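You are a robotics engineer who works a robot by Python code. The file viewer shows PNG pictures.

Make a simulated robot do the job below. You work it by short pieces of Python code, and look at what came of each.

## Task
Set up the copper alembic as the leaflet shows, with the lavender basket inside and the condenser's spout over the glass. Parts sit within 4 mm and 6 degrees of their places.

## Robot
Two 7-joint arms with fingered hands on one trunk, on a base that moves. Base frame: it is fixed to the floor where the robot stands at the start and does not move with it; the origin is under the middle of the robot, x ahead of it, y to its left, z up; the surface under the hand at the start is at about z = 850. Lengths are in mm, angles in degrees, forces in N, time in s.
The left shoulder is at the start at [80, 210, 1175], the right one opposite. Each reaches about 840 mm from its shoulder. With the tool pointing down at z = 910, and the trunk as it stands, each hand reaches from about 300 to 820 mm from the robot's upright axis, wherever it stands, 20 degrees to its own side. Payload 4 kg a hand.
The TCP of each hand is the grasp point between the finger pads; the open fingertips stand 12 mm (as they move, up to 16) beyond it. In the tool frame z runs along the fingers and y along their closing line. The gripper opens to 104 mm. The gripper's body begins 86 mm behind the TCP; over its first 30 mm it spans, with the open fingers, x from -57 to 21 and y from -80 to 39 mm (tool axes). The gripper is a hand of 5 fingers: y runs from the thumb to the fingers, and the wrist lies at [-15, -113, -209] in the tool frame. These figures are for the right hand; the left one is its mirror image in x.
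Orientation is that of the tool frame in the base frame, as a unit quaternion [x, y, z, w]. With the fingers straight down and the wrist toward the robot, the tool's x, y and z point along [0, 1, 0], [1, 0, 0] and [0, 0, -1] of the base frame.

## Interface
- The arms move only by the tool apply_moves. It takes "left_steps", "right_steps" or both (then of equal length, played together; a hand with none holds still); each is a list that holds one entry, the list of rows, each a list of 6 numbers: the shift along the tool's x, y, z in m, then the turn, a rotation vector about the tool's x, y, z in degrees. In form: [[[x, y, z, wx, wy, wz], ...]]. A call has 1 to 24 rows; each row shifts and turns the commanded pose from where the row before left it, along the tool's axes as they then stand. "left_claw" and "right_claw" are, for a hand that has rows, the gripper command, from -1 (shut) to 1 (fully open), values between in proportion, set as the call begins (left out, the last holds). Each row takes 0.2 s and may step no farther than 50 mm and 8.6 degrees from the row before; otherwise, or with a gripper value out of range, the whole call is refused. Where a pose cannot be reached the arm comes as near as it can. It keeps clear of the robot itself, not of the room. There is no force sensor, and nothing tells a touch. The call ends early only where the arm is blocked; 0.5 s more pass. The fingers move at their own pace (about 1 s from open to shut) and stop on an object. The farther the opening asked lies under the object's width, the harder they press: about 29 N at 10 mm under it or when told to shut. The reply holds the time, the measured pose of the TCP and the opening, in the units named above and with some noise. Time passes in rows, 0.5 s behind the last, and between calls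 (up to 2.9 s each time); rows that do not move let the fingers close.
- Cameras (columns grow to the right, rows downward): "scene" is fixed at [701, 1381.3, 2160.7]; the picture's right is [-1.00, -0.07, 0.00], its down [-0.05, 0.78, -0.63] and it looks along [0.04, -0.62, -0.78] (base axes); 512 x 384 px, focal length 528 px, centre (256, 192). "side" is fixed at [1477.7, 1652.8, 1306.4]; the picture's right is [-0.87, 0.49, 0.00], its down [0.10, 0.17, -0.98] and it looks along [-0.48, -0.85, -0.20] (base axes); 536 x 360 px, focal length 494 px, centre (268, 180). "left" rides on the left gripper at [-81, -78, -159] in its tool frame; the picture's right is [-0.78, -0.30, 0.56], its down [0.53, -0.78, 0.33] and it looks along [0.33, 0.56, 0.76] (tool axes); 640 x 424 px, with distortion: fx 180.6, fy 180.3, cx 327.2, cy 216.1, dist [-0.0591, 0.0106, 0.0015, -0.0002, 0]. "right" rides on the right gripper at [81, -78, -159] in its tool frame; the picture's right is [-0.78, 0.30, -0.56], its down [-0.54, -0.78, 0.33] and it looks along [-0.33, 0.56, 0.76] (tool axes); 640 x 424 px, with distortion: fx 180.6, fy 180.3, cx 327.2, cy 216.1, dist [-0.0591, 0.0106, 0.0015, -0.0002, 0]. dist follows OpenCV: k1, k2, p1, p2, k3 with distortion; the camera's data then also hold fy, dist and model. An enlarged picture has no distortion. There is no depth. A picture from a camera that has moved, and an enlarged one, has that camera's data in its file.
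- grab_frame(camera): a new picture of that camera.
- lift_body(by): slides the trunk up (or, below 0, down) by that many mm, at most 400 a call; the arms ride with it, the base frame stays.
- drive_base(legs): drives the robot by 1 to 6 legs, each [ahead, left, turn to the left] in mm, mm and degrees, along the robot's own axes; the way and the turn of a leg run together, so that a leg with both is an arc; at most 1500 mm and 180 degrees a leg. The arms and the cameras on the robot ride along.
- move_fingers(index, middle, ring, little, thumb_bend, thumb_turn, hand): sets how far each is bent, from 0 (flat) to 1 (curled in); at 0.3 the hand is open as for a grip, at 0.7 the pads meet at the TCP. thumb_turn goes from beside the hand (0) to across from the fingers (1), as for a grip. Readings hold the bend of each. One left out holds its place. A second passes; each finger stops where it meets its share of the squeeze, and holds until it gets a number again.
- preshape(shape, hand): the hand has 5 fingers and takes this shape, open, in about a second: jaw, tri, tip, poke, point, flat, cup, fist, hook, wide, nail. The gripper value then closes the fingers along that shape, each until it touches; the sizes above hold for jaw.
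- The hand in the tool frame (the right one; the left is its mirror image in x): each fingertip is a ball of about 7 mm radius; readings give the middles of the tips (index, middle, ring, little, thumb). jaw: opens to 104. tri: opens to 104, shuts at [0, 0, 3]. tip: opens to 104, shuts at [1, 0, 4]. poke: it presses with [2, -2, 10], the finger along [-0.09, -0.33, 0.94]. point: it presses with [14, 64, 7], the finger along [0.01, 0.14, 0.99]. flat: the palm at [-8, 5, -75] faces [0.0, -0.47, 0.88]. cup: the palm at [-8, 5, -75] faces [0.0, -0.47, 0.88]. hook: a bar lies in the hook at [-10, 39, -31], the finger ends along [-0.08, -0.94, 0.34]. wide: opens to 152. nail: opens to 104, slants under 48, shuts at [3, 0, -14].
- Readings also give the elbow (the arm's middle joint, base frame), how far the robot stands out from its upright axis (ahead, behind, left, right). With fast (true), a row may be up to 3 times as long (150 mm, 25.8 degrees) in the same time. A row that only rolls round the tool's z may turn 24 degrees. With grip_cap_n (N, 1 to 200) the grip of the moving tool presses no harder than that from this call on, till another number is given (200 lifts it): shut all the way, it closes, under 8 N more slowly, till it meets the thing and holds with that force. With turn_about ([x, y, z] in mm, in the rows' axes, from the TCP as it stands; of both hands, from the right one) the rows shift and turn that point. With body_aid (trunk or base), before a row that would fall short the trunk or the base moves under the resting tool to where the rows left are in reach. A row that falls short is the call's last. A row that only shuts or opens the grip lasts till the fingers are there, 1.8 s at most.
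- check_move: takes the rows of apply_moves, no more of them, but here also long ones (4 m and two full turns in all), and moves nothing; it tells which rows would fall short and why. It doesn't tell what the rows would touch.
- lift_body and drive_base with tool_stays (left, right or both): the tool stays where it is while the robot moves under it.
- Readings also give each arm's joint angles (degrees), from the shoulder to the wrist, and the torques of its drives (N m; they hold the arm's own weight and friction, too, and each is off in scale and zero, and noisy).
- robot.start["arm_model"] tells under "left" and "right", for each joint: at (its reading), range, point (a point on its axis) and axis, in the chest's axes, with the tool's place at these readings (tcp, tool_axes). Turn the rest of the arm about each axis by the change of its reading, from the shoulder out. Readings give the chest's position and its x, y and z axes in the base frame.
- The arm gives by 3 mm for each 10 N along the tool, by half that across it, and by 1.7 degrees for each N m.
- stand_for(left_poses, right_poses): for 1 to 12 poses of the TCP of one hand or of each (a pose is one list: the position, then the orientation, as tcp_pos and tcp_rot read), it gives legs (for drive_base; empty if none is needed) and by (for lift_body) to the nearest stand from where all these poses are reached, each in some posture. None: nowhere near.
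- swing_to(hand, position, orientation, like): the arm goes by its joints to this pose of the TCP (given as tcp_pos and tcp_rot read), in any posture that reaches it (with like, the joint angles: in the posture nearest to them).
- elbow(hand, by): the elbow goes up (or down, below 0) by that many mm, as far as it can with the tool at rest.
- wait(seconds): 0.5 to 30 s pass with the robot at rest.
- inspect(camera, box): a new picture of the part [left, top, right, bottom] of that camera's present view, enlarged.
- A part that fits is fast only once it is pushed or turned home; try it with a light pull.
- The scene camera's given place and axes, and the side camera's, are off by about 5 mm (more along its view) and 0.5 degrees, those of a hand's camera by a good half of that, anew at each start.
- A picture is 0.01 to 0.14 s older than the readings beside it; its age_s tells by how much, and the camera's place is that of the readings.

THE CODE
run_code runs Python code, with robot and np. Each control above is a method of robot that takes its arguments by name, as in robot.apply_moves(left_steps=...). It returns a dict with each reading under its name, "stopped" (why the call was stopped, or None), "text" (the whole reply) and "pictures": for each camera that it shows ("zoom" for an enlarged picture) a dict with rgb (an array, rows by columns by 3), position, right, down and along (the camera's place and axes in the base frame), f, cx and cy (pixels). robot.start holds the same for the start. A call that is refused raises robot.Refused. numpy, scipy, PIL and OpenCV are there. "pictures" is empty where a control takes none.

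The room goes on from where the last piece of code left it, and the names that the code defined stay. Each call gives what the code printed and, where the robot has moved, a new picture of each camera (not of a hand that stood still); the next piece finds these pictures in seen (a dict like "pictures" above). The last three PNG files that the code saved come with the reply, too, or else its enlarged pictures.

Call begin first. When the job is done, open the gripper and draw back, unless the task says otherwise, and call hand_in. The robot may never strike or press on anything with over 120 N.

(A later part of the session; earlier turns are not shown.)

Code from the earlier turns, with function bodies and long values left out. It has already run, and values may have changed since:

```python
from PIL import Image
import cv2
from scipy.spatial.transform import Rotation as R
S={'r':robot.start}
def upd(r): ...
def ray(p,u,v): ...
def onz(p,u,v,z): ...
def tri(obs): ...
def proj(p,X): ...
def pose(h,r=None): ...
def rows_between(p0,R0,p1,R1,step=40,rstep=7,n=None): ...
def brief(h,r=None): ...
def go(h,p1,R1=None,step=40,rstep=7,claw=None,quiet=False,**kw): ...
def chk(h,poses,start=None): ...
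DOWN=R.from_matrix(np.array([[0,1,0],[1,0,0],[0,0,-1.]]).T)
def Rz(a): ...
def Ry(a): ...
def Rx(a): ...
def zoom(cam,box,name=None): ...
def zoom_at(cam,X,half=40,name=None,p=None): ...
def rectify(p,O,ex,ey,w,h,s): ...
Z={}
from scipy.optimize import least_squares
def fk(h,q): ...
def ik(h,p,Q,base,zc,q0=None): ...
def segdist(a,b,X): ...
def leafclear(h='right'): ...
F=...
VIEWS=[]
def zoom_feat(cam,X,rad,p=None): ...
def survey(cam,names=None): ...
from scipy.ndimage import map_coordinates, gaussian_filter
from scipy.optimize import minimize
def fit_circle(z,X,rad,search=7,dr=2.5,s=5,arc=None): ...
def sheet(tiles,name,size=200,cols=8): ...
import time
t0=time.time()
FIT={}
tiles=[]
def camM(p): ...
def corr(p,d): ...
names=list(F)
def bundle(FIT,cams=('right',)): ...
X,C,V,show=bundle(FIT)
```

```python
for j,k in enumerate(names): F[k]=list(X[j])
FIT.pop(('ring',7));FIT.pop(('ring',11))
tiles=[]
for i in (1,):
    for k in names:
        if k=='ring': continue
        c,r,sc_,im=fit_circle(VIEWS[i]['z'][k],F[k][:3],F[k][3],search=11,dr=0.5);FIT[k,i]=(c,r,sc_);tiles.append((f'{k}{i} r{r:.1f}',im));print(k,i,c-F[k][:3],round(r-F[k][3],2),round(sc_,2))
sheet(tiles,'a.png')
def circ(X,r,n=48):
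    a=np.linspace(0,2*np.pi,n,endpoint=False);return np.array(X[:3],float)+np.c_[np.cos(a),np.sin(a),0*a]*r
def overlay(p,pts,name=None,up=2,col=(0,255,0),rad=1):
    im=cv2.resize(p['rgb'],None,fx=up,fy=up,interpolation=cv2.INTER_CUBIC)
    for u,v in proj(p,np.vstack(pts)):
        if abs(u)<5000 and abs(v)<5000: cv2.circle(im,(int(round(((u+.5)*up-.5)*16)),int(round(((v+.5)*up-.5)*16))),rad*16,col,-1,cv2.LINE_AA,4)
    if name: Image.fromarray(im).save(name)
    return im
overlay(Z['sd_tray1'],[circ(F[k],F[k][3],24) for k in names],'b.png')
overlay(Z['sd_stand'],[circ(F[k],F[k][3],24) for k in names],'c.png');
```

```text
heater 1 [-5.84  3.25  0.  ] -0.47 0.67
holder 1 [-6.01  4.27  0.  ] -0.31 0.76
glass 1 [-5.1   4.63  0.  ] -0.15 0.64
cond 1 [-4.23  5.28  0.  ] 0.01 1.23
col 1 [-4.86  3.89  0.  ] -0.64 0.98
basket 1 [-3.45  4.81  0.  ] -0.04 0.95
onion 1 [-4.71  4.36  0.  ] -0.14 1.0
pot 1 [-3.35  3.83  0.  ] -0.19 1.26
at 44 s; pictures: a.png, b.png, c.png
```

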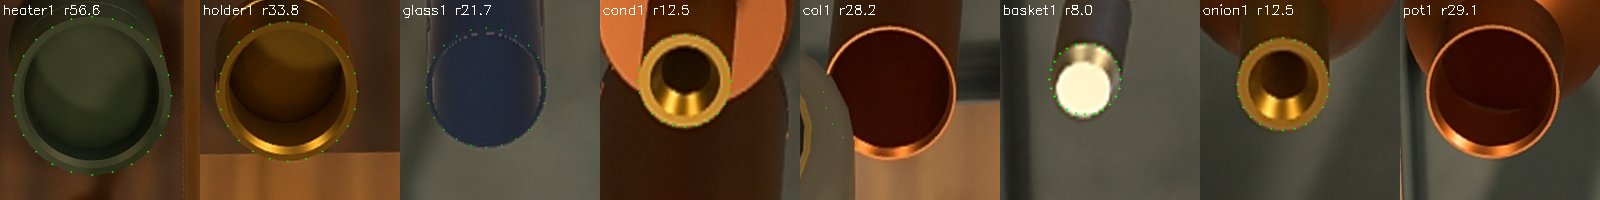

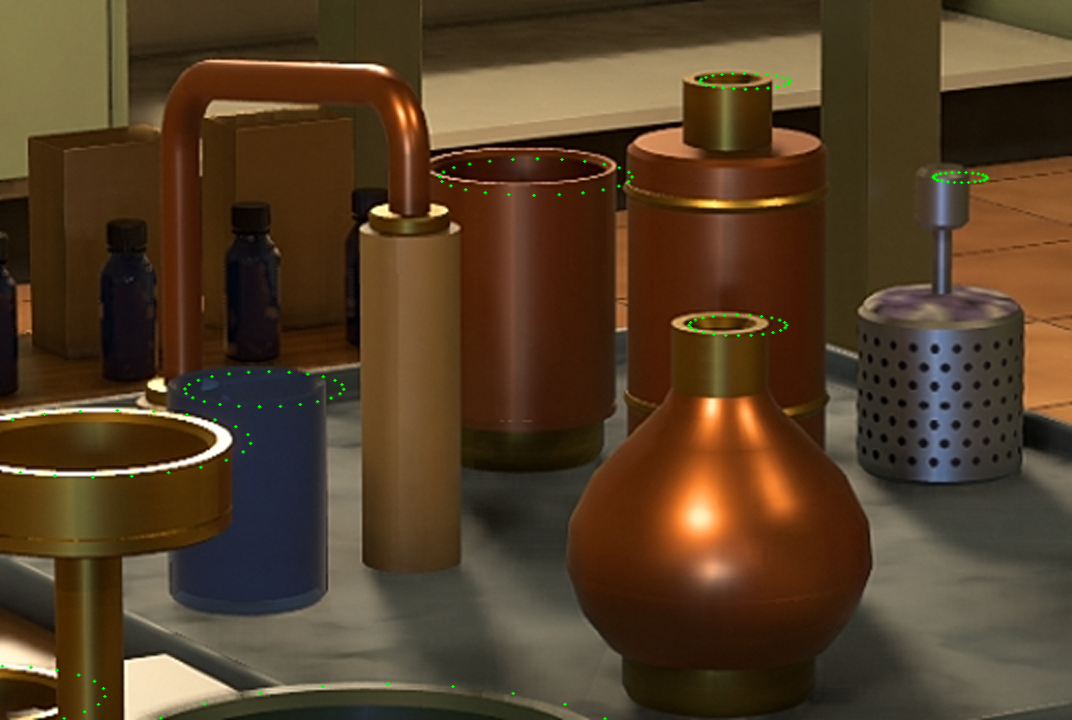

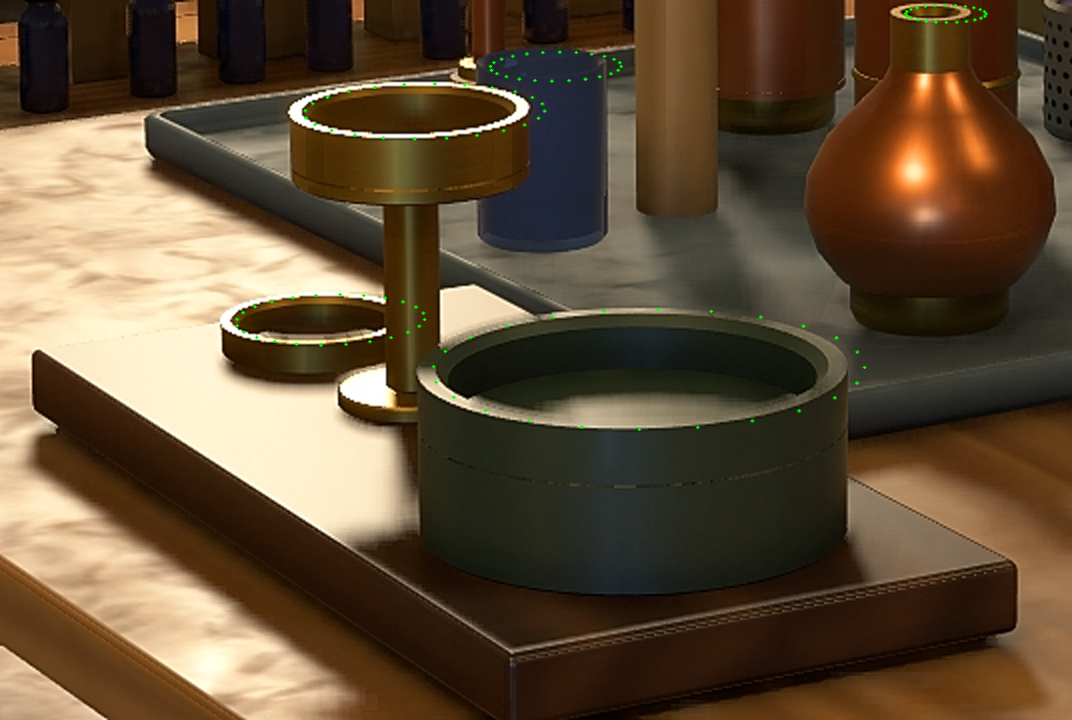

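```python
def h2(U,up=2): return (U+.5)/up-.5
for k,zk,U,Vv in [('cond','sd_tray1',727.5,79),('col','sd_tray1',524,166),('onion','sd_tray1',720,323),('glass','sd_tray1',248,386),('basket','sd_tray1',942.5,174),('holder','sd_stand',409,110),('heater','sd_stand',632,368),('pot','sd_tray2',803,272)]:
    o,d=ray(Z[zk],h2(U),h2(Vv));c=o+d*np.linalg.norm(np.array(F[k][:3])-o)
    FIT[k,2]=(c,F[k][3],1)
FIT.pop(('glass',1))
X,C,V,show=bundle(FIT,('right','scene','side'))
for j,k in enumerate(names): F[k]=list(X[j])
def cal(p,cam): return corr(p,C[cam]) if cam in C else p
def profile_img(p,cam,X,zlo,zhi,half,name=None,s=6):
    q=cal(p,cam);d=np.array(X[:3])-q['position'];d[2]=0;d/=np.linalg.norm(d);ex=np.array([d[1],-d[0],0])
    im=rectify(q,np.array([X[0],X[1],zhi])-ex*half,ex,[0,0,-1],2*half,zhi-zlo,s).copy()
    im=(255*(im/255.)**0.7).astype(np.uint8)
    for zz in range(int(np.ceil(zlo/10)*10),zhi,10):
        y=int((zhi-zz)*s);cv2.line(im,(0,y),(12,y),(0,255,0),1);cv2.putText(im,str(zz),(14,y+4),0,0.4,(0,255,0),1)
        for xx in range(-int(half//10)*10,half,10): cv2.circle(im,(int((half+xx)*s),y),1,(0,255,0),-1)
    if name: Image.fromarray(im).save(name)
    return im
ims=[profile_img(Z['sd_tray1'],'side',F[k],845,1005,h,s=5) for k,h in [('glass',32),('col',36),('cond',36),('onion',48)]]
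Image.fromarray(np.hstack(ims)).save('a.png')
ims=[profile_img(Z[zk],'side',F[k],845,1005,h,s=5) for zk,k,h in [('sd_tray2','basket',32),('sd_tray2','pot',56),('sd_stand','holder',40)]]
Image.fromarray(np.hstack(ims)).save('b.png')
ims=[profile_img(Z[zk],'side',F[k],845,945,h,s=6) for zk,k,h in [('sd_stand','heater',64),('sd_stand','ring',40)]]
Image.fromarray(np.hstack(ims)).save('c.png')
```

```text
heater [861.57 465.87 919.96  57.1 ] [0.59 0.61 1.93 0.1 ]
holder [862.68 330.82 962.31  34.11] [0.53 0.56 1.93 0.08]
ring [863.09 262.73 884.26  28.13] [0.57 0.6  1.94 0.09]
glass [717.88 123.96 918.64  21.82] [0.52 0.58 1.99 0.09]
cond [581.88 152.86 996.96  12.52] [0.47 0.57 1.98 0.07]
col [570.92  13.85 948.01  28.64] [0.55 0.67 2.1  0.14]
basket [470.49  91.07 948.98   8.01] [0.53 0.64 2.07 0.09]
onion [655.52 273.1  957.78  12.6 ] [0.47 0.55 1.94 0.07]
pot [481.88 283.42 954.96  29.28] [0.48 0.61 1.98 0.1 ]
right [ 2.6  -0.4  -0.46  0.02 -0.25 -0.45] [1.56 0.74 1.32 0.07 0.08 0.06]
scene [-2.1  -2.02 -8.57  0.02 -0.11  0.03] [3.45 3.47 2.67 0.12 0.12 0.09]
side [ 3.64 -0.09 -1.29 -0.04  0.03  0.04] [2.26 2.87 2.51 0.09 0.08 0.12]
cost 27.223830890433476 342
at 44 s; pictures: a.png, b.png, c.png
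```

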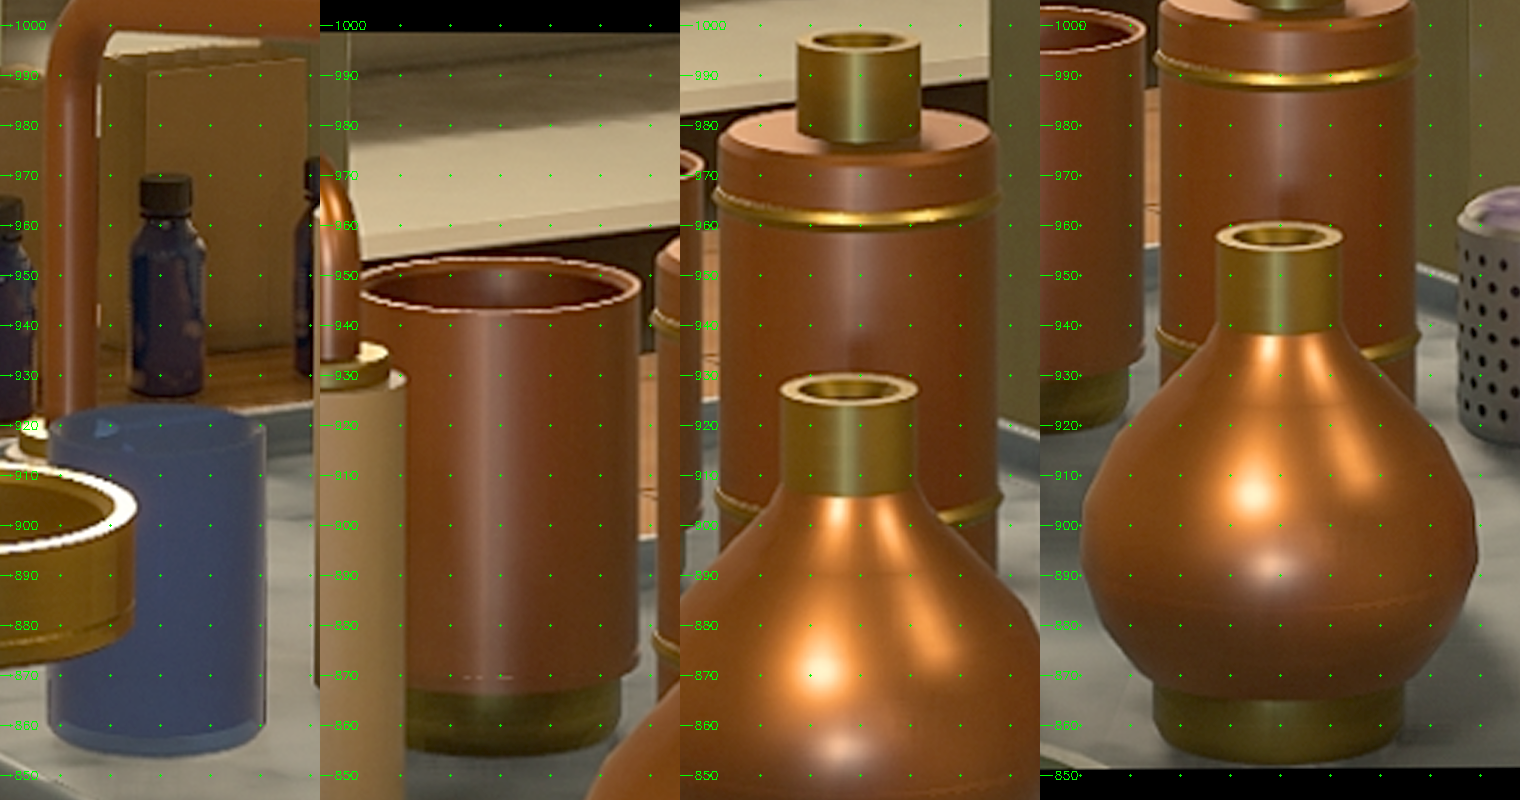

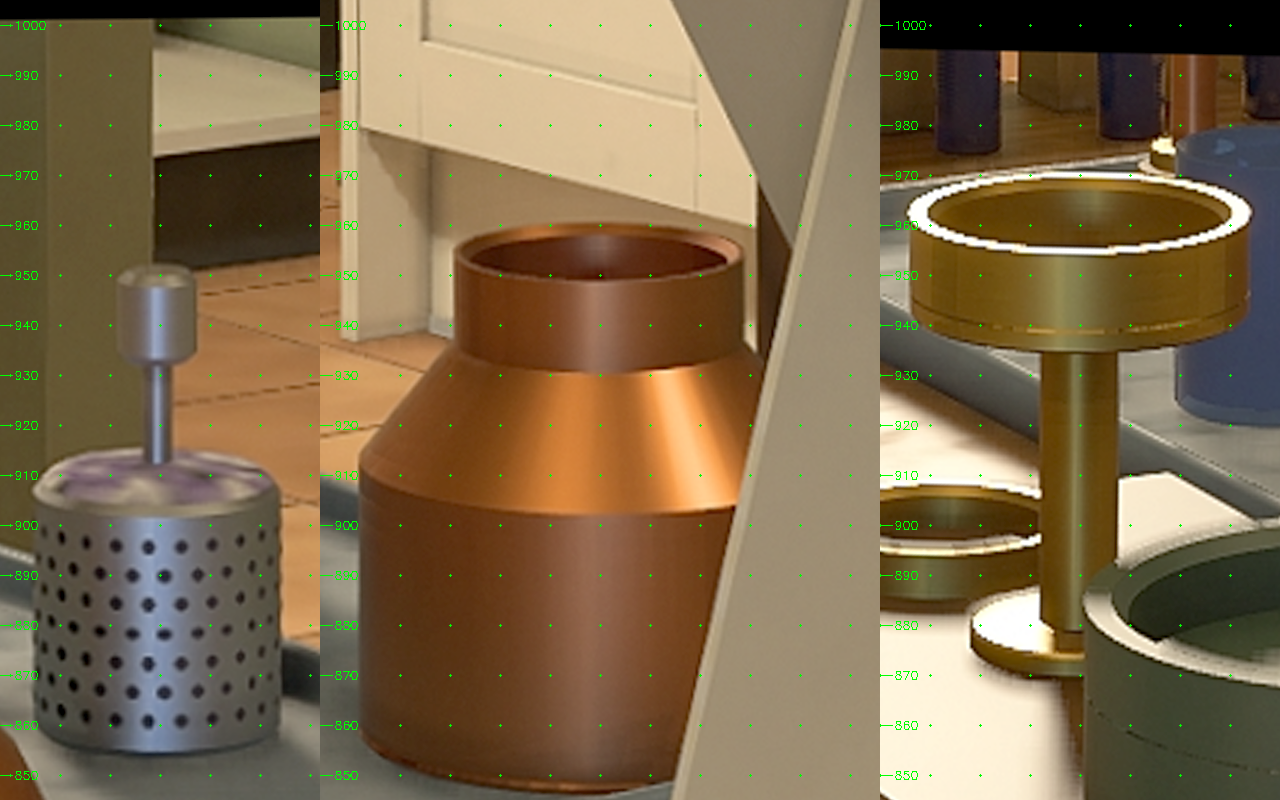

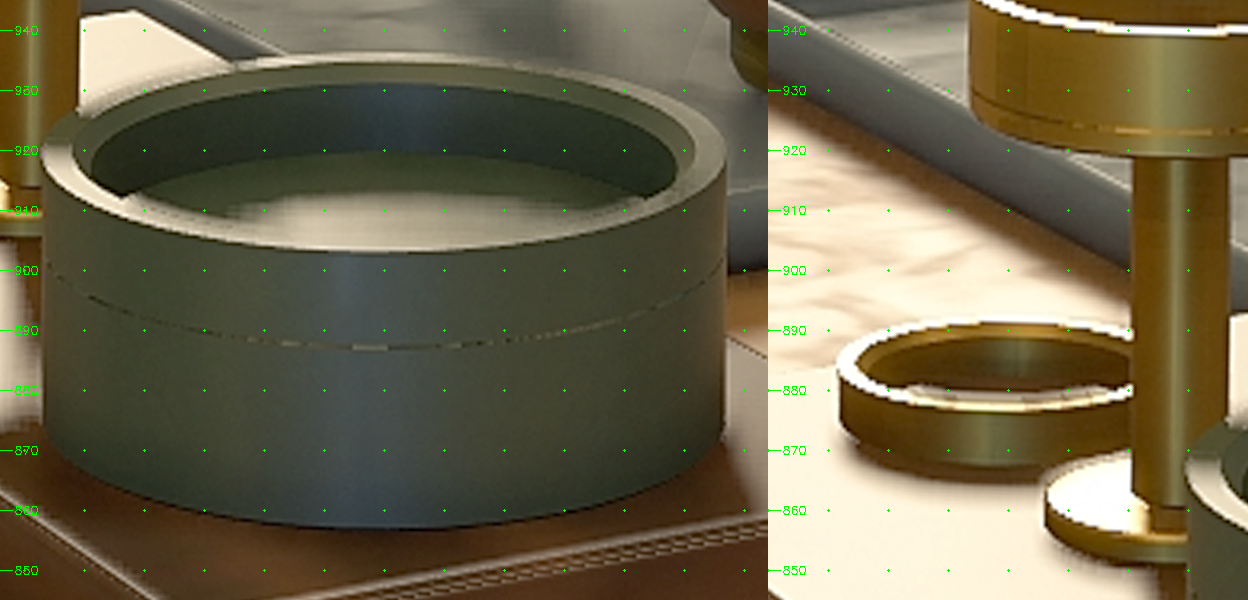

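```python
go('right',[760,120,1090],Rz(60)*DOWN);leafclear()
r=upd(robot.preshape(shape='tri',hand='right'))
def tips(h='right'):
    r=S['r'];print('gap',r[h+'_finger_gap'],'bend',r[h+'_bend'],'tips',r[h+'_fingertips'])
tips()
def claw(h,v,n=4,**kw):
    r=upd(robot.apply_moves(**{h+'_steps':[[[0]*6]*n],h+'_claw':v},**kw));return r
ims=[]
for v in [0.6,0.3,0.0,-0.3,-0.7]:
    claw('right',v);print(v,end=' ');tips()
    if v in (0.3,-0.7):
        p,Q=pose('right');ims.append(zoom_at('side',p+[0,0,50],half=35)['rgb'])
Image.fromarray(np.hstack(ims)).save('a.png')
claw('right',0.3)
print(chk('right',[([718,124,1060],Rz(92)*DOWN),([718,124,905],Rz(92)*DOWN)]))
```

```text
right t 44.8 pos [ 760.   119.3 1091.2] rot [0.256, 0.967, -0.002, -0.002] gap 103.7 stopped None J [79.6, 50.0, -17.4, 67.0, 52.1, -103.9, -66.7]
   err [ 0.  -0.7  1.2] 0.47
elbow [ 464.4   95.4 1155.6] wrist [ 718.15   14.27 1300.71] forearm axis to leaflet 332 hand axis 322 cam 339
gap 102.1 bend [0.31, 0.3, 0.93, 0.92, 0.3, 0.97] tips [[8.8, 57.5, 2.7], [-9.3, 59.7, 4.5], [-25.3, -6.8, -52.2], [-36.7, -9.0, -55.6], [0.0, -58.8, 2.1]]
0.6 gap 83.1 bend [0.38, 0.38, 0.95, 0.96, 0.39, 0.98] tips [[9.5, 48.8, 4.0], [-9.5, 49.3, 4.3], [-25.9, -6.9, -55.9], [-36.1, -8.0, -62.2], [0.1, -48.3, 3.2]]
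0.3 gap 67.6 bend [0.44, 0.44, 0.95, 0.96, 0.44, 0.99] tips [[9.2, 41.6, 3.2], [-9.2, 41.1, 3.9], [-25.9, -6.9, -55.9], [-36.1, -8.0, -62.2], [-0.2, -41.3, 3.0]]
0.0 gap 51.5 bend [0.5, 0.5, 0.95, 0.96, 0.5, 1.0] tips [[8.7, 32.9, 3.8], [-9.1, 33.4, 4.0], [-24.1, -6.3, -54.7], [-36.7, -7.9, -62.2], [0.1, -34.1, 2.8]]
-0.3 gap 36.1 bend [0.56, 0.56, 0.95, 0.96, 0.57, 1.0] tips [[8.8, 24.0, 3.8], [-9.2, 25.2, 4.5], [-24.7, -7.7, -56.7], [-35.7, -8.3, -62.2], [-0.2, -26.5, 2.8]]
-0.7 gap 13.9 bend [0.64, 0.65, 0.95, 0.96, 0.65, 1.0] tips [[8.4, 15.0, 3.9], [-9.3, 14.1, 3.5], [-25.4, -7.1, -54.9], [-35.7, -8.3, -62.2], [0.2, -14.5, 2.9]]
every row is in reach
right fingertips at the last pose, as now bent (base frame): [[707.0, 165.0, 900.0], [725.0, 165.0, 900.0], [742.0, 118.0, 960.0], [753.0, 117.0, 966.0], [718.0, 82.0, 901.0]]
at 55 s; pictures: scene, right, side, a.png
```

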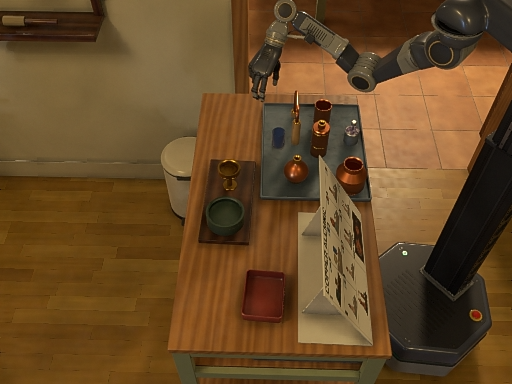

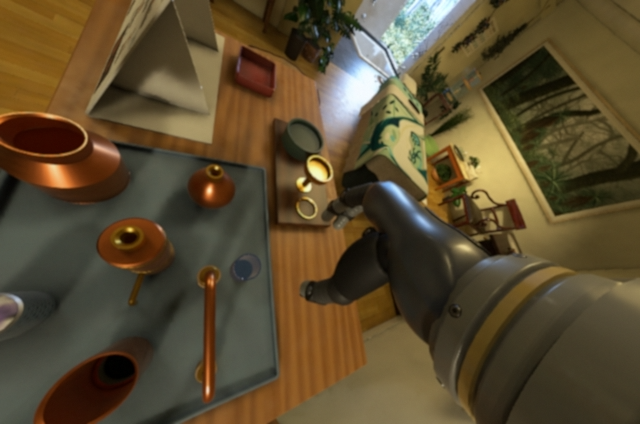

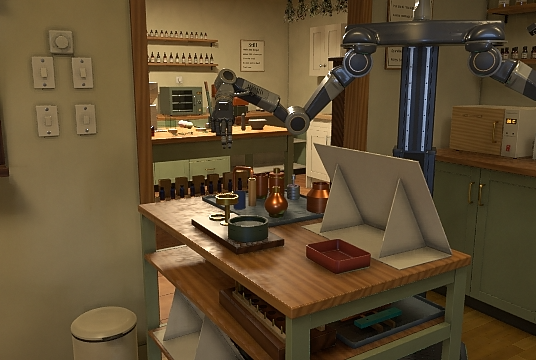

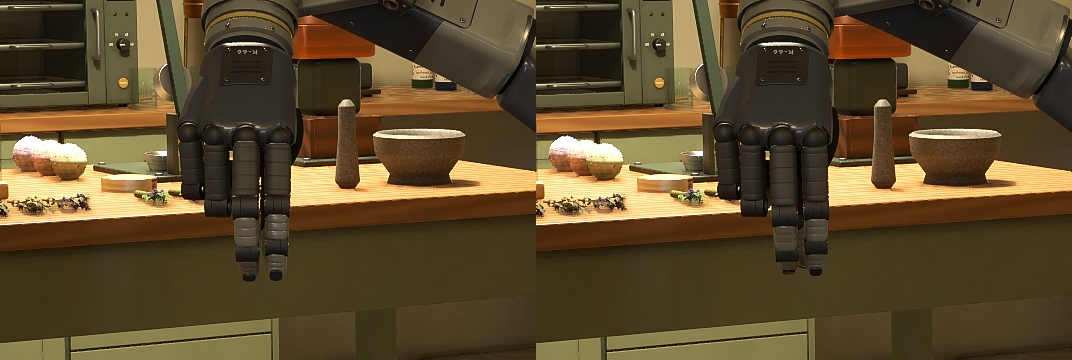

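```python
go('right',[800,160,1100],Rz(-24)*DOWN);leafclear()
def tool_img(z,cam,name=None,s=5,y0=-90,y1=90,z0=-110,z1=40,xoff=0):
    p,Q=pose('right');q=cal(z,cam)
    im=rectify(q,p+Q.apply([xoff,y1,z0]),Q.apply([0,-1,0]),Q.apply([0,0,1]),y1-y0,z1-z0,s).copy();im=(255*(im/255.)**0.6).astype(np.uint8)
    for zz in range(z0,z1,10):
        cv2.putText(im,str(zz),(2,int((zz-z0)*s)+4),0,0.4,(0,255,0),1)
        for yy in range(y0,y1,10): cv2.circle(im,(int((y1-yy)*s),int((zz-z0)*s)),2 if yy==0 else 1,(0,255,0),-1)
    for t in S['r']['right_fingertips']: cv2.circle(im,(int((y1-t[1])*s),int((t[2]-z0)*s)),7*s,(255,0,0),1)
    if name: Image.fromarray(im).save(name)
    return im
for v,nm in [(0.05,'a'),(-0.65,'b')]:
    claw('right',v);tips();p,Q=pose('right')
    z=zoom_at('side',p+[0,0,35],half=30);tool_img(z,'side',nm+'.png')
claw('right',0.3)
```

```text
right t 58.3 pos [ 799.   160.  1098.7] rot [0.84, 0.543, 0.0, 0.002] gap 68.9 stopped None J [62.9, 39.1, -20.6, 89.1, -1.6, -91.8, 23.5]
   err [-1.   0.  -1.3] 0.33
elbow [ 454.7  163.1 1121.6] wrist [ 689.35  193.42 1307.35] forearm axis to leaflet 242 hand axis 278 cam 252
gap 53.6 bend [0.49, 0.49, 0.95, 0.96, 0.5, 1.0] tips [[8.9, 34.3, 4.6], [-8.6, 33.6, 3.6], [-25.1, -6.7, -55.6], [-38.1, -7.4, -61.6], [0.6, -35.3, 2.9]]
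gap 16.0 bend [0.63, 0.63, 0.95, 0.96, 0.64, 1.0] tips [[9.6, 15.8, 3.7], [-9.9, 15.9, 3.8], [-24.6, -7.2, -54.9], [-35.1, -8.4, -62.3], [-0.2, -17.3, 3.7]]
at 63 s; pictures: scene, right, side, a.png, b.png
```

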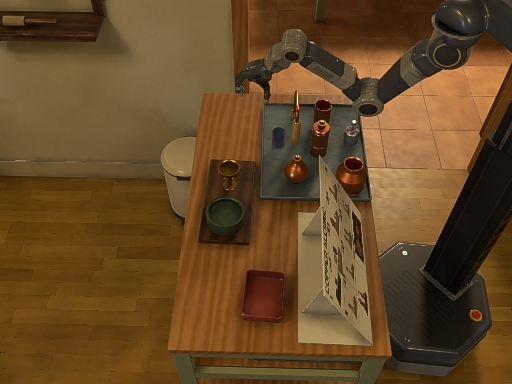

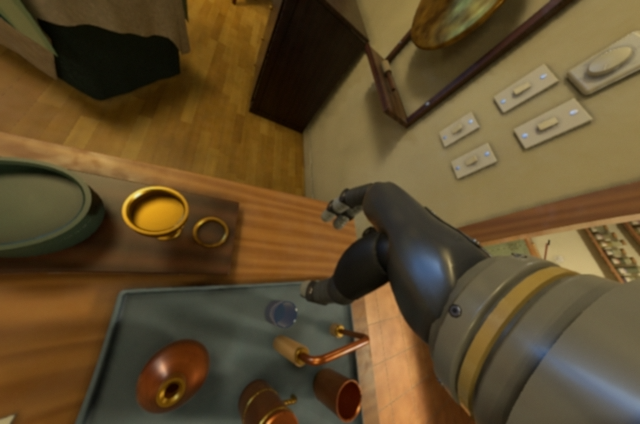

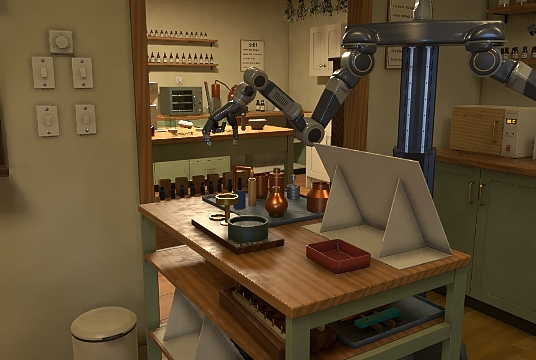

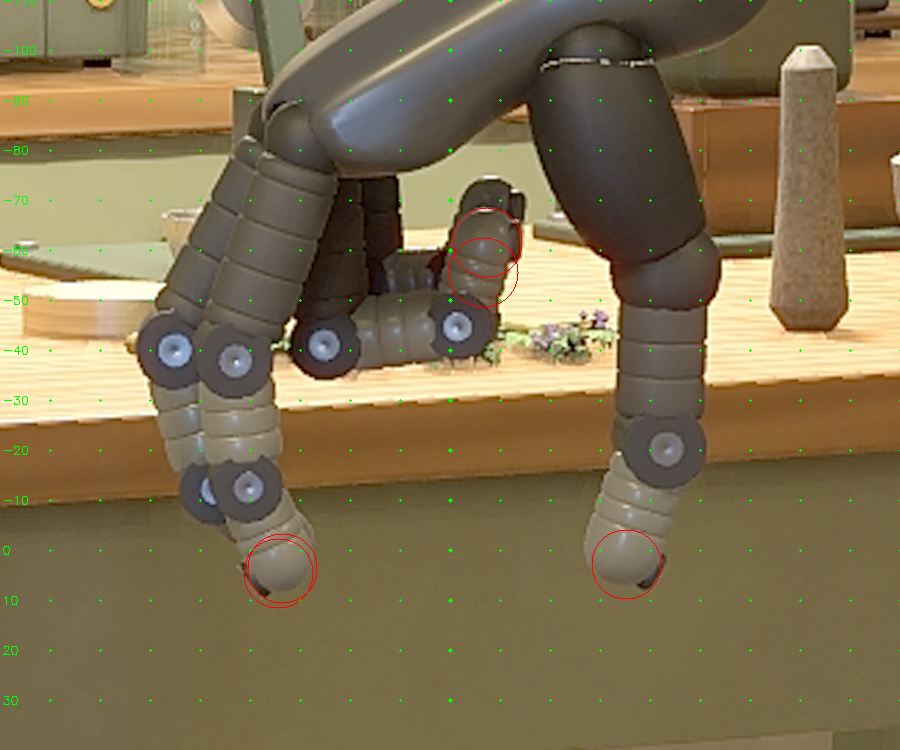

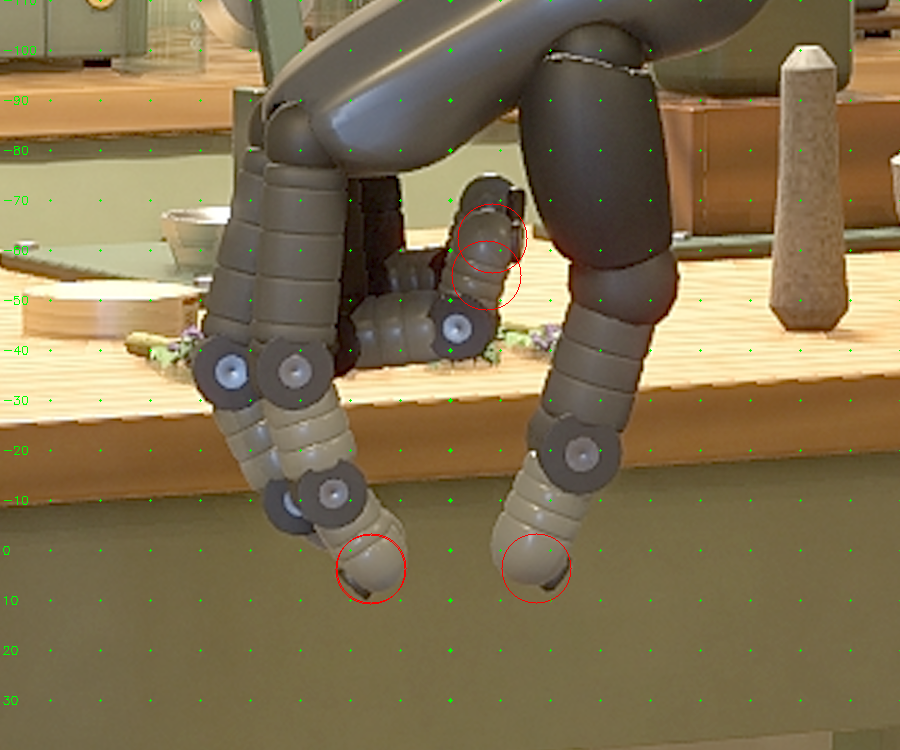

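```python
def gapv(g): return g/52.-1
def settle(h,p1,R1=None,tol=0.35,n=3):
    for i in range(n):
        ps=[];Qs=[]
        for j in range(3):
            r=upd(robot.wait(seconds=0.5)) if j==0 else upd(robot.grab_frame(camera='side'))
            p,Q=pose(h);ps.append(p);Qs.append(Q.as_quat())
        p=np.mean(ps,0);Q=R.from_quat(Qs).mean();R1_=Q if R1 is None else R1
        e=np.array(p1)-p;a=np.degrees((Q.inv()*R1_).magnitude())
        if np.linalg.norm(e)<tol*1.7 and a<0.3: break
        upd(robot.apply_moves(**{h+'_steps':[rows_between(p,Q,np.array(p1,float),R1_)]}))
    brief(h);print('   settle err',-e,round(a,2),i)
print(robot.grab_frame(camera='side').keys())
QG=Rz(93)*DOWN
go('right',[760,130,1085],Rz(40)*DOWN,claw=gapv(60))
go('right',[722,124,1060],QG);leafclear()
go('right',[718,123.3,950],QG,step=20);leafclear()
```

```text
dict_keys(['stopped', 'text', 'taken', 'pictures'])
right t 65.7 pos [ 760.1  130.6 1085.2] rot [0.423, 0.906, -0.001, 0.001] gap 61.5 stopped None J [80.0, 42.2, -17.9, 79.5, 44.3, -96.1, -47.2]
   err [0.1 0.6 0.2] 0.17
right t 67.7 pos [ 721.7  123.8 1060.7] rot [-0.026, 1.0, 0.003, 0.0] gap 61.5 stopped None J [83.6, 54.1, -30.9, 56.8, 64.4, -112.4, -94.4]
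   err [-0.3 -0.2  0.7] 0.34
elbow [ 465.4   72.9 1173.7] wrist [ 742.58   10.48 1269.02] forearm axis to leaflet 355 hand axis 305 cam 375
right t 69.4 pos [719.1 122.3 949.8] rot [-0.026, 1.0, -0.001, -0.001] gap 61.5 stopped None J [82.5, 47.5, -33.0, 46.0, 58.7, -100.6, -106.8]
   err [ 1.1 -1.  -0.2] 0.16
elbow [ 451.4   88.  1147.1] wrist [ 740.36   10.66 1158.99] forearm axis to leaflet 339 hand axis 331 cam 360
at 69 s; pictures: scene, right, side
```

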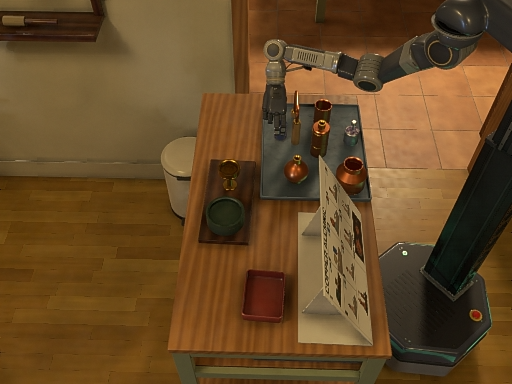

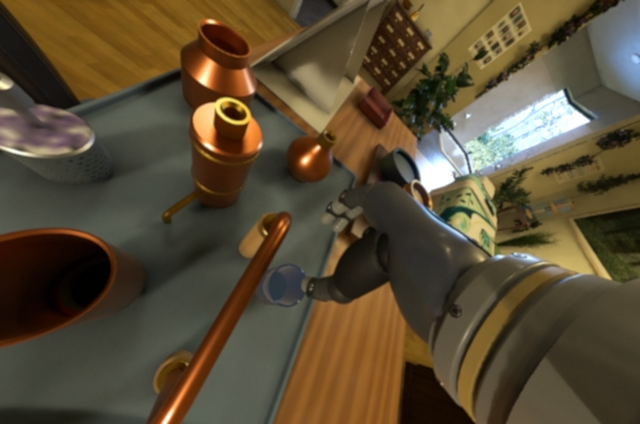

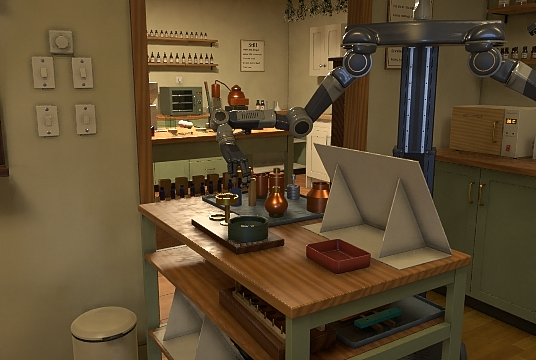

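```python
def avgpose(h,n=3):
    ps=[];Qs=[]
    for j in range(n):
        upd(robot.wait(seconds=0.5));p,Q=pose(h);ps.append(p);Qs.append(Q.as_quat())
    return np.mean(ps,0),R.from_quat(Qs).mean()
def settle(h,p1,R1=None,tol=0.45,n=3):
    for i in range(n+1):
        p,Q=avgpose(h);R1_=Q if R1 is None else R1
        e=np.array(p1)-p;a=np.degrees((Q.inv()*R1_).magnitude())
        if (np.linalg.norm(e)<tol and a<0.3) or i==n: break
        upd(robot.apply_moves(**{h+'_steps':[rows_between(p,Q,np.array(p1,float),R1_,step=10)]}))
    print('settled',h,p,'err',-e,round(a,2),i);return p,Q
def rel(h,d,step=10,claw=None,**kw):
    p,Q=pose(h);a={h+'_steps':[rows_between(p,Q,p+np.array(d,float),Q,step=step)]}
    if claw is not None: a[h+'_claw']=claw
    r=upd(robot.apply_moves(**a,**kw));brief(h);return r
def look(X,half=(30,30),cams=('side','scene'),name='a.png'):
    zs=[zoom_at(c,X,half=hh) for c,hh in zip(cams,half)]
    H=max(z['rgb'].shape[0] for z in zs)
    Image.fromarray(np.hstack([np.pad(z['rgb'],((0,H-z['rgb'].shape[0]),(0,0),(0,0))) for z in zs])).save(name);return zs
settle('right',[717.9,123.3,935],QG)
rel('right',[0,0,-28],step=8)
settle('right',[717.9,123.3,907],QG)
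zs=look([718,124,960],half=(55,45))
z=zoom('right',[270,180,400,320],'b.png')
```

```text
settled right [717.17 124.57 936.47] err [-0.73  1.27  1.47] 0.41 3
right t 78.7 pos [717.8 123.9 907. ] rot [-0.024, 1.0, -0.002, 0.002] gap 61.5 stopped None J [80.9, 46.4, -32.8, 39.1, 57.7, -94.9, -112.1]
settled right [718.53 121.6  906.7 ] err [ 0.63 -1.7  -0.3 ] 0.44 3
at 86 s; pictures: scene, right, side, a.png, b.png
```

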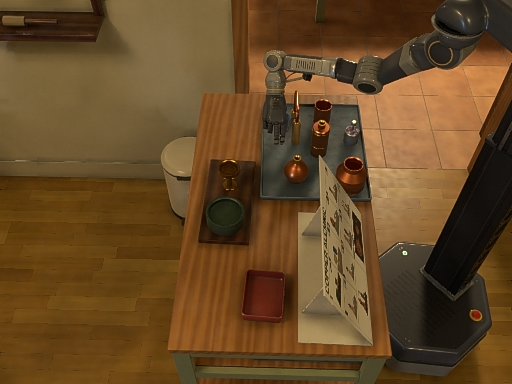

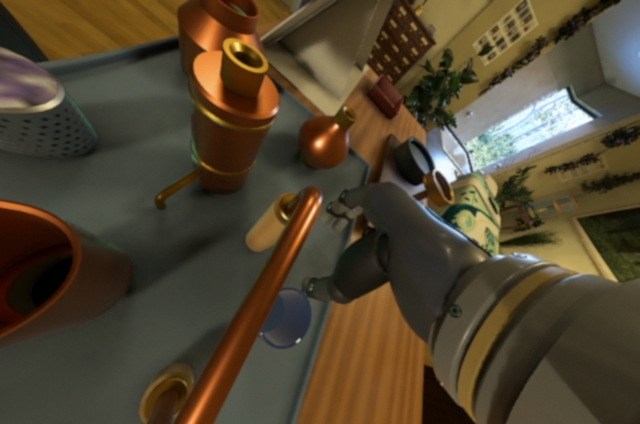

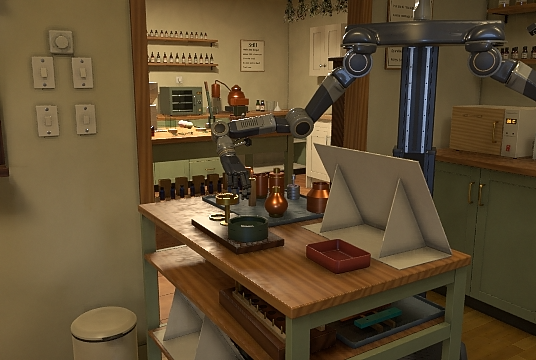

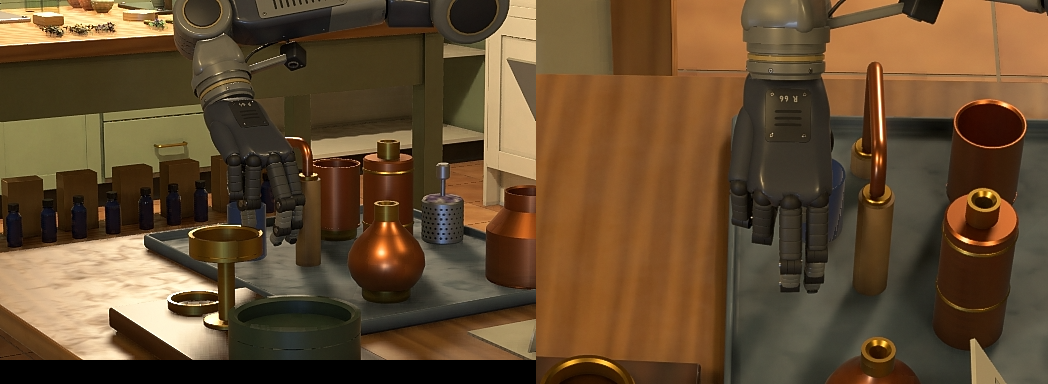

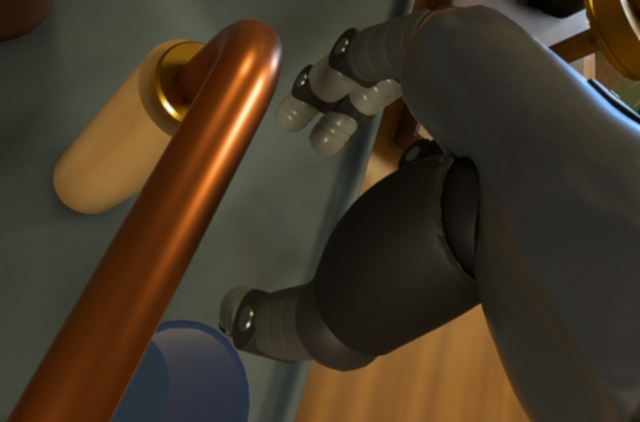

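```python
import os
print(sorted(os.listdir('.'))[-30:])
print(S['r']['text'])
pr=seen['right'];print({k:v for k,v in pr.items() if k!='rgb'})
q=cal(pr,'right')
print('expected px',proj(q,F['glass'][:3]),'now',onz(q,286,319,918.6))
# reconstruct the camera of the earlier picture
Rt=R.from_quat([-0.026,1.0,-0.001,-0.001]);p,Q=pose('right')
q2=dict(q);q2['position']=np.array([719.1,122.3,949.8])+Rt.apply(Q.inv().apply(q['position']-p))
for k in('right','down','along'): q2[k]=Rt.apply(Q.inv().apply(q[k]))
print('earlier expected',proj(q2,F['glass'][:3]),'earlier seen',onz(q2,284,286,918.6))
z=zoom('right',[235,265,345,365],'a.png')
overlay(q,[circ(F[k],F[k][3],24) for k in names],'b.png')
```

```text
['.link', '.mark', '.new', '.shown', 'a.png', 'b.png', 'c.png', 'now.json', 'pics', 'printed.txt']
t: 86.2
left_tcp_pos: [119.5, 893.8, 1291.3]
left_tcp_rot: [0.403, 0.911, 0.077, 0.034]
left_finger_gap: 103.6
left_shape: jaw
left_bend: [0.3, 0.3, 0.3, 0.3, 0.3, 0.97]
left_fingertips: [[-5.9, 57.9, 3.0], [11.3, 59.1, 3.9], [28.0, 60.0, -0.2], [42.8, 57.0, -18.6], [0.3, -58.6, 2.2]]
left_joint angles: [83.1, 66.2, -36.8, 115.1, 72.0, -100.8, 9.2]
left_joint torques: [0.45, 10.14, 3.0, 0.08, -0.2, 0.93, 0.07]
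left_elbow: [-156.8, 753.6, 1227.5]
right_tcp_pos: [718.5, 121.6, 906.7]
right_tcp_rot: [-0.024, 1.0, -0.003, -0.001]
right_finger_gap: 61.5
right_shape: tri
right_bend: [0.47, 0.47, 0.95, 0.96, 0.46, 1.0]
right_fingertips: [[8.9, 37.0, 3.6], [-8.5, 36.8, 4.3], [-24.4, -7.0, -55.5], [-37.1, -8.1, -61.6], [-0.1, -38.0, 3.0]]
right_joint angles: [80.7, 46.8, -32.8, 38.4, 57.7, -94.9, -112.3]
right_joint torques: [0.48, 13.71, 1.32, 5.59, 0.79, -0.5, -0.01]
right_elbow: [448.2, 97.1, 1144.3]
trunk travel left (down, up): [-739.0, 101.0]
robot x, y, heading: [88.7, 329.2, 42.6]
stands out: [473.0, 270.0, 543.0, 731.0]
chest position: [94.2, 334.3, 1363.6]
chest axes: [[0.7356, 0.6774, -0.0015], [-0.6774, 0.7356, 0.0003], [0.0013, 0.0008, 1.0]]
{'position': array([ 640.4,   40.3, 1068. ]), 'right': array([0.76, 0.34, 0.56]), 'down': array([ 0.57, -0.75, -0.33]), 'along': array([ 0.31,  0.57, -0.76]), 'f': 180.6, 'cx': 327.2, 'cy': 216.1, 'fy': 180.3, 'dist': array([-0.06,  0.01,  0.  , -0.  ,  0.  ]), 'model': 'radial', 'age_s': 0.094}
expected px [[329.38 246.14]] now [706.72  48.22 918.6 ]
earlier expected [[308.72 253.36]] earlier seen [708.29  77.75 918.6 ]
at 86 s; pictures: a.png, b.png
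```

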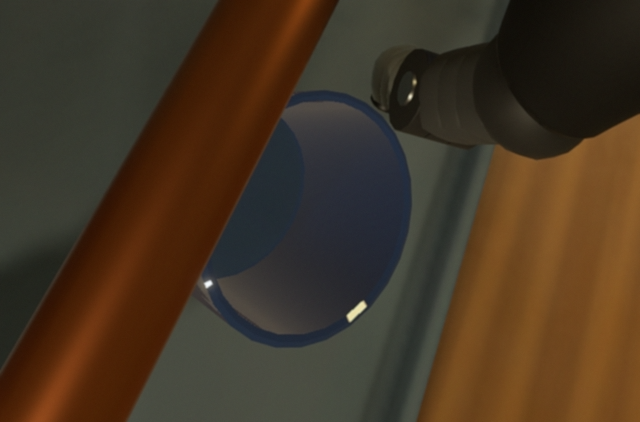

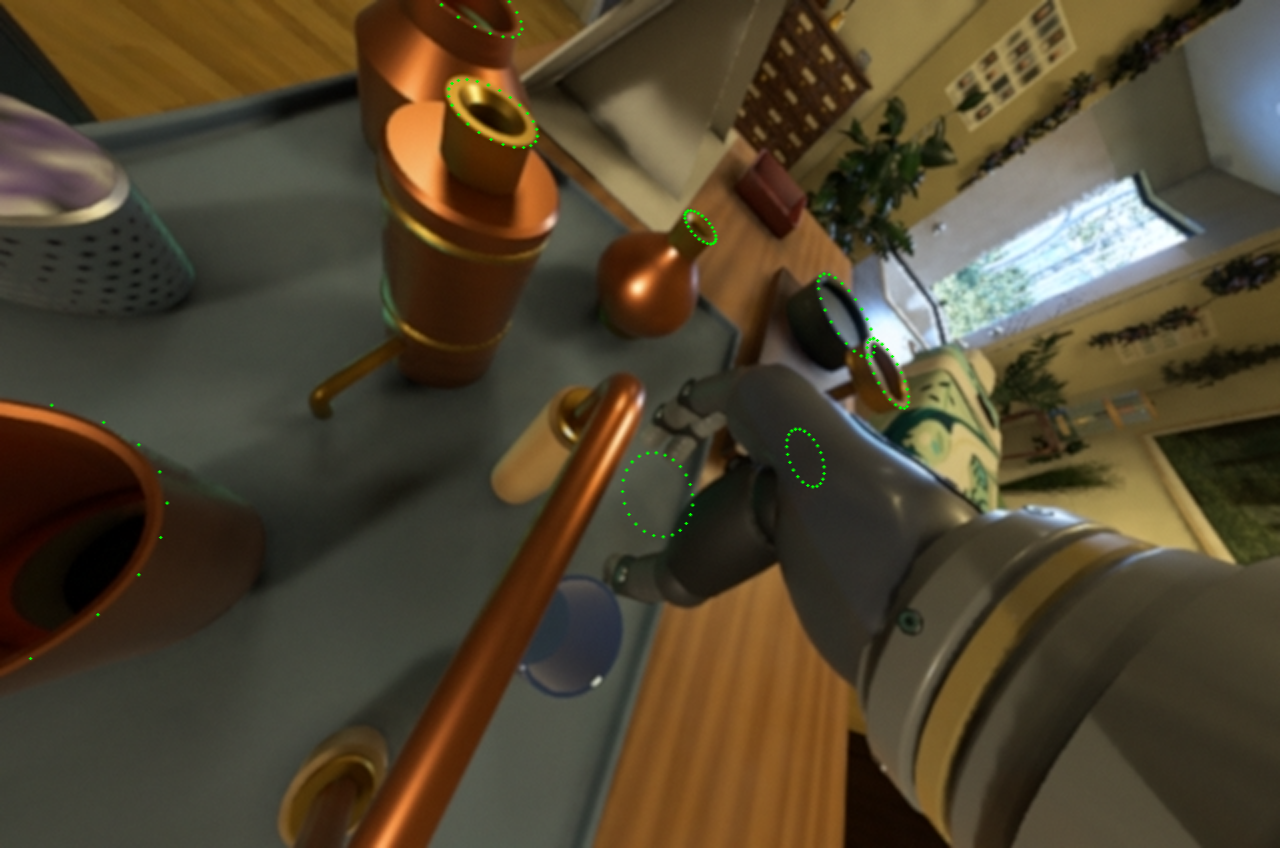

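```python
rel('right',[0,3,0])
rel('right',[0,0,60],step=12)
go('right',[730,125,1060],QG)
go('right',[770,60,1060],Rz(50)*DOWN)
def locate(k,guess=None,cam='right',search=7,dr=0.7,arc=None,z=None):
    X=np.array(F[k][:3] if guess is None else guess,float)
    z=z or zoom_feat(cam,X,F[k][3]+search-5)
    c,r,s_,im=fit_circle(cal(z,cam),X,F[k][3],search=search,dr=dr,arc=arc)
    print(k,cam,c,'r',round(r,2),'score',round(s_,2));return c,im
upd(robot.wait(seconds=1))
c1,im1=locate('glass',[707,48,918.6])
upd(robot.wait(seconds=2))
c2,im2=locate('glass',[707,48,918.6])
c3,im3=locate('glass',[707,48,918.6],cam='scene')
sheet([('a',im1),('b',im2),('sc',im3)],'a.png',300,3)
Z['pipeA']=zoom_feat('right',[665,45,980],70);Image.fromarray(Z['pipeA']['rgb']).save('b.png') if Z['pipeA'] else None
```

```text
right t 86.7 pos [719.1 124.2 907.5] rot [-0.024, 1.0, -0.003, 0.0] gap 61.5 stopped None J [80.5, 46.7, -32.8, 38.6, 57.7, -94.8, -112.0]
right t 88.2 pos [718.6 125.5 967.8] rot [-0.028, 1.0, -0.003, 0.0] gap 61.5 stopped None J [83.3, 47.9, -33.9, 49.1, 59.8, -102.3, -104.5]
right t 89.3 pos [ 730.   123.4 1059.9] rot [-0.023, 1.0, 0.0, 0.001] gap 61.5 stopped None J [82.0, 54.8, -29.7, 54.9, 63.0, -111.7, -95.1]
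   err [ 0.  -1.6 -0.1] 0.38
right t 91.0 pos [ 771.5   60.4 1059.7] rot [0.341, 0.94, 0.0, -0.004] gap 61.5 stopped None J [87.2, 51.9, -23.8, 58.7, 54.7, -94.4, -66.6]
   err [ 1.5  0.4 -0.3] 0.47
glass right [705.86  49.69 918.6 ] r 21.85 score 0.71
glass right [705.82  49.72 918.6 ] r 21.85 score 0.71
glass scene [706.43  49.92 918.6 ] r 21.84 score 0.69
at 94 s; pictures: scene, right, side, a.png, b.png
```

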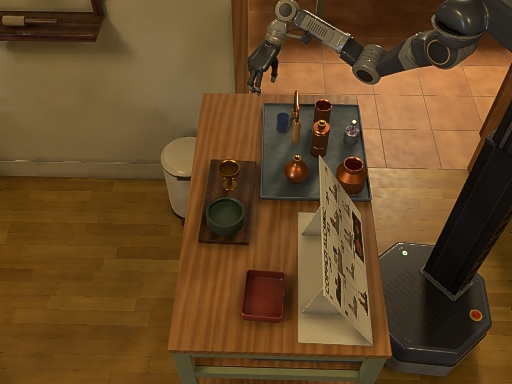

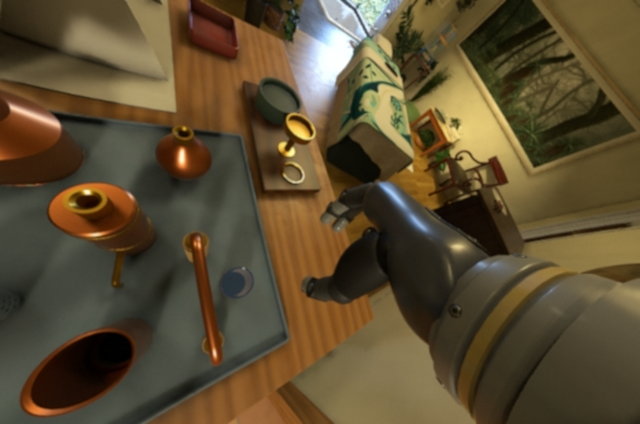

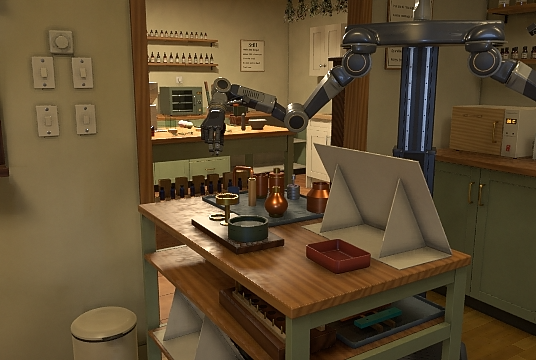

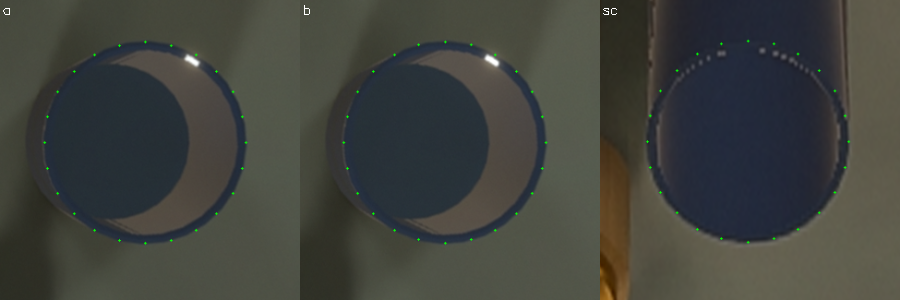

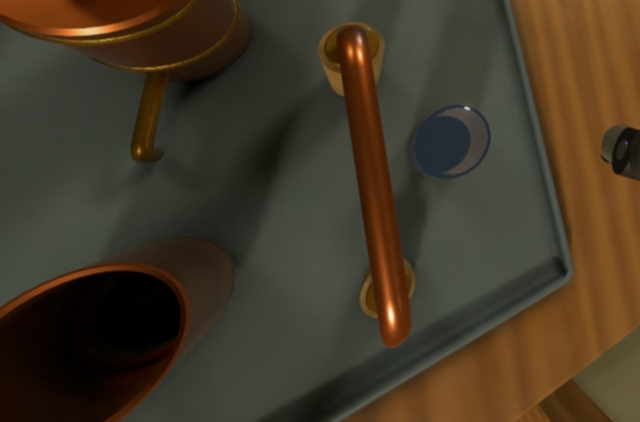

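```python
p0,Q0=avgpose('right',4);cum=np.zeros(3)
def rawmove(h,d,Q,dr=(0,0,0),n=1,**kw):
    row=[float(a) for a in list(Q.inv().apply(np.array(d,float))/1000/n)+list(np.array(dr,float)/n)]
    return upd(robot.apply_moves(**{h+'_steps':[[row]*n]},**kw))
for d in [[0,0,0],[0,0,0],[0,1,0],[0,1,0],[0,1,0],[0,-1,0],[0,-1,0],[0,-1,0],[1,0,0],[1,0,0],[-1,0,0],[-1,0,0],[0,0,1],[0,0,1],[0,0,-1],[0,0,-1]]:
    rawmove('right',d,Q0);pa,_=pose('right');cum+=d;p,Q=avgpose('right',3);print(cum,'first',pa-p0-cum,'later',p-p0-cum,np.degrees((Q*Q0.inv()).as_rotvec()))
q=cal(Z['pipeA'],'right')
print('pipe top pts',onz(q,352,43,1000),onz(q,395,328,1000),onz(q,372,185,1003))
Z['sd_pipe']=zoom('side',[225,158,275,212],'a.png')
```

```text
[0. 0. 0.] first [0. 0. 0.] later [0. 0. 0.] [ 0. -0.  0.]
[0. 0. 0.] first [0. 0. 0.] later [0. 0. 0.] [ 0. -0.  0.]
[0. 1. 0.] first [ 0. -1.  0.] later [-0.87 -0.23 -0.73] [ 0. -0.  0.]
[0. 2. 0.] first [-1.   0.  -0.8] later [-0.9  0.  -0.7] [ 0. -0.  0.]
[0. 3. 0.] first [-0.1  0.5  0.3] later [-0.2   0.5   0.27] [ 0. -0.  0.]
[0. 2. 0.] first [-0.7  0.5 -1.1] later [-0.6   0.5  -1.07] [ 0. -0.  0.]
[0. 1. 0.] first [-0.9  1.7 -0.7] later [-0.9   1.67 -0.73] [ 0. -0.  0.]
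[0. 0. 0.] first [ 1.   0.5 -0.7] later [ 0.93  0.5  -0.87] [ 0. -0.  0.]
[1. 0. 0.] first [-0.1  0.5 -0.8] later [-0.1  0.5 -0.8] [ 0. -0.  0.]
[2. 0. 0.] first [-0.8 -1.6 -0.9] later [-0.8  -1.53 -0.77] [ 0. -0.  0.]
[1. 0. 0.] first [-0.6  0.4 -0.3] later [-0.7   0.3  -0.47] [ 0. -0.  0.]
[0. 0. 0.] first [-1.7  0.9 -0.2] later [-1.7   0.8  -0.13] [ 0. -0.  0.]
[0. 0. 1.] first [ 0.2 -0.3 -0.7] later [ 0.1  -0.2  -0.67] [ 0. -0.  0.]
[0. 0. 2.] first [-2.   0.2 -0.2] later [-2.1   0.2  -0.37] [ 0. -0.  0.]
[0. 0. 1.] first [-1.7 -0.3 -0.8] later [-1.7 -0.3 -0.9] [ 0. -0.  0.]
[0. 0. 0.] first [-1.1  0.1 -0.4] later [-1.1  0.2 -0.5] [ 0. -0.  0.]
pipe top pts [ 659.59  102.46 1000.  ] [ 664.06  -11.92 1000.  ] [ 661.47   42.1  1003.  ]
at 127 s; pictures: scene, side, a.png
```

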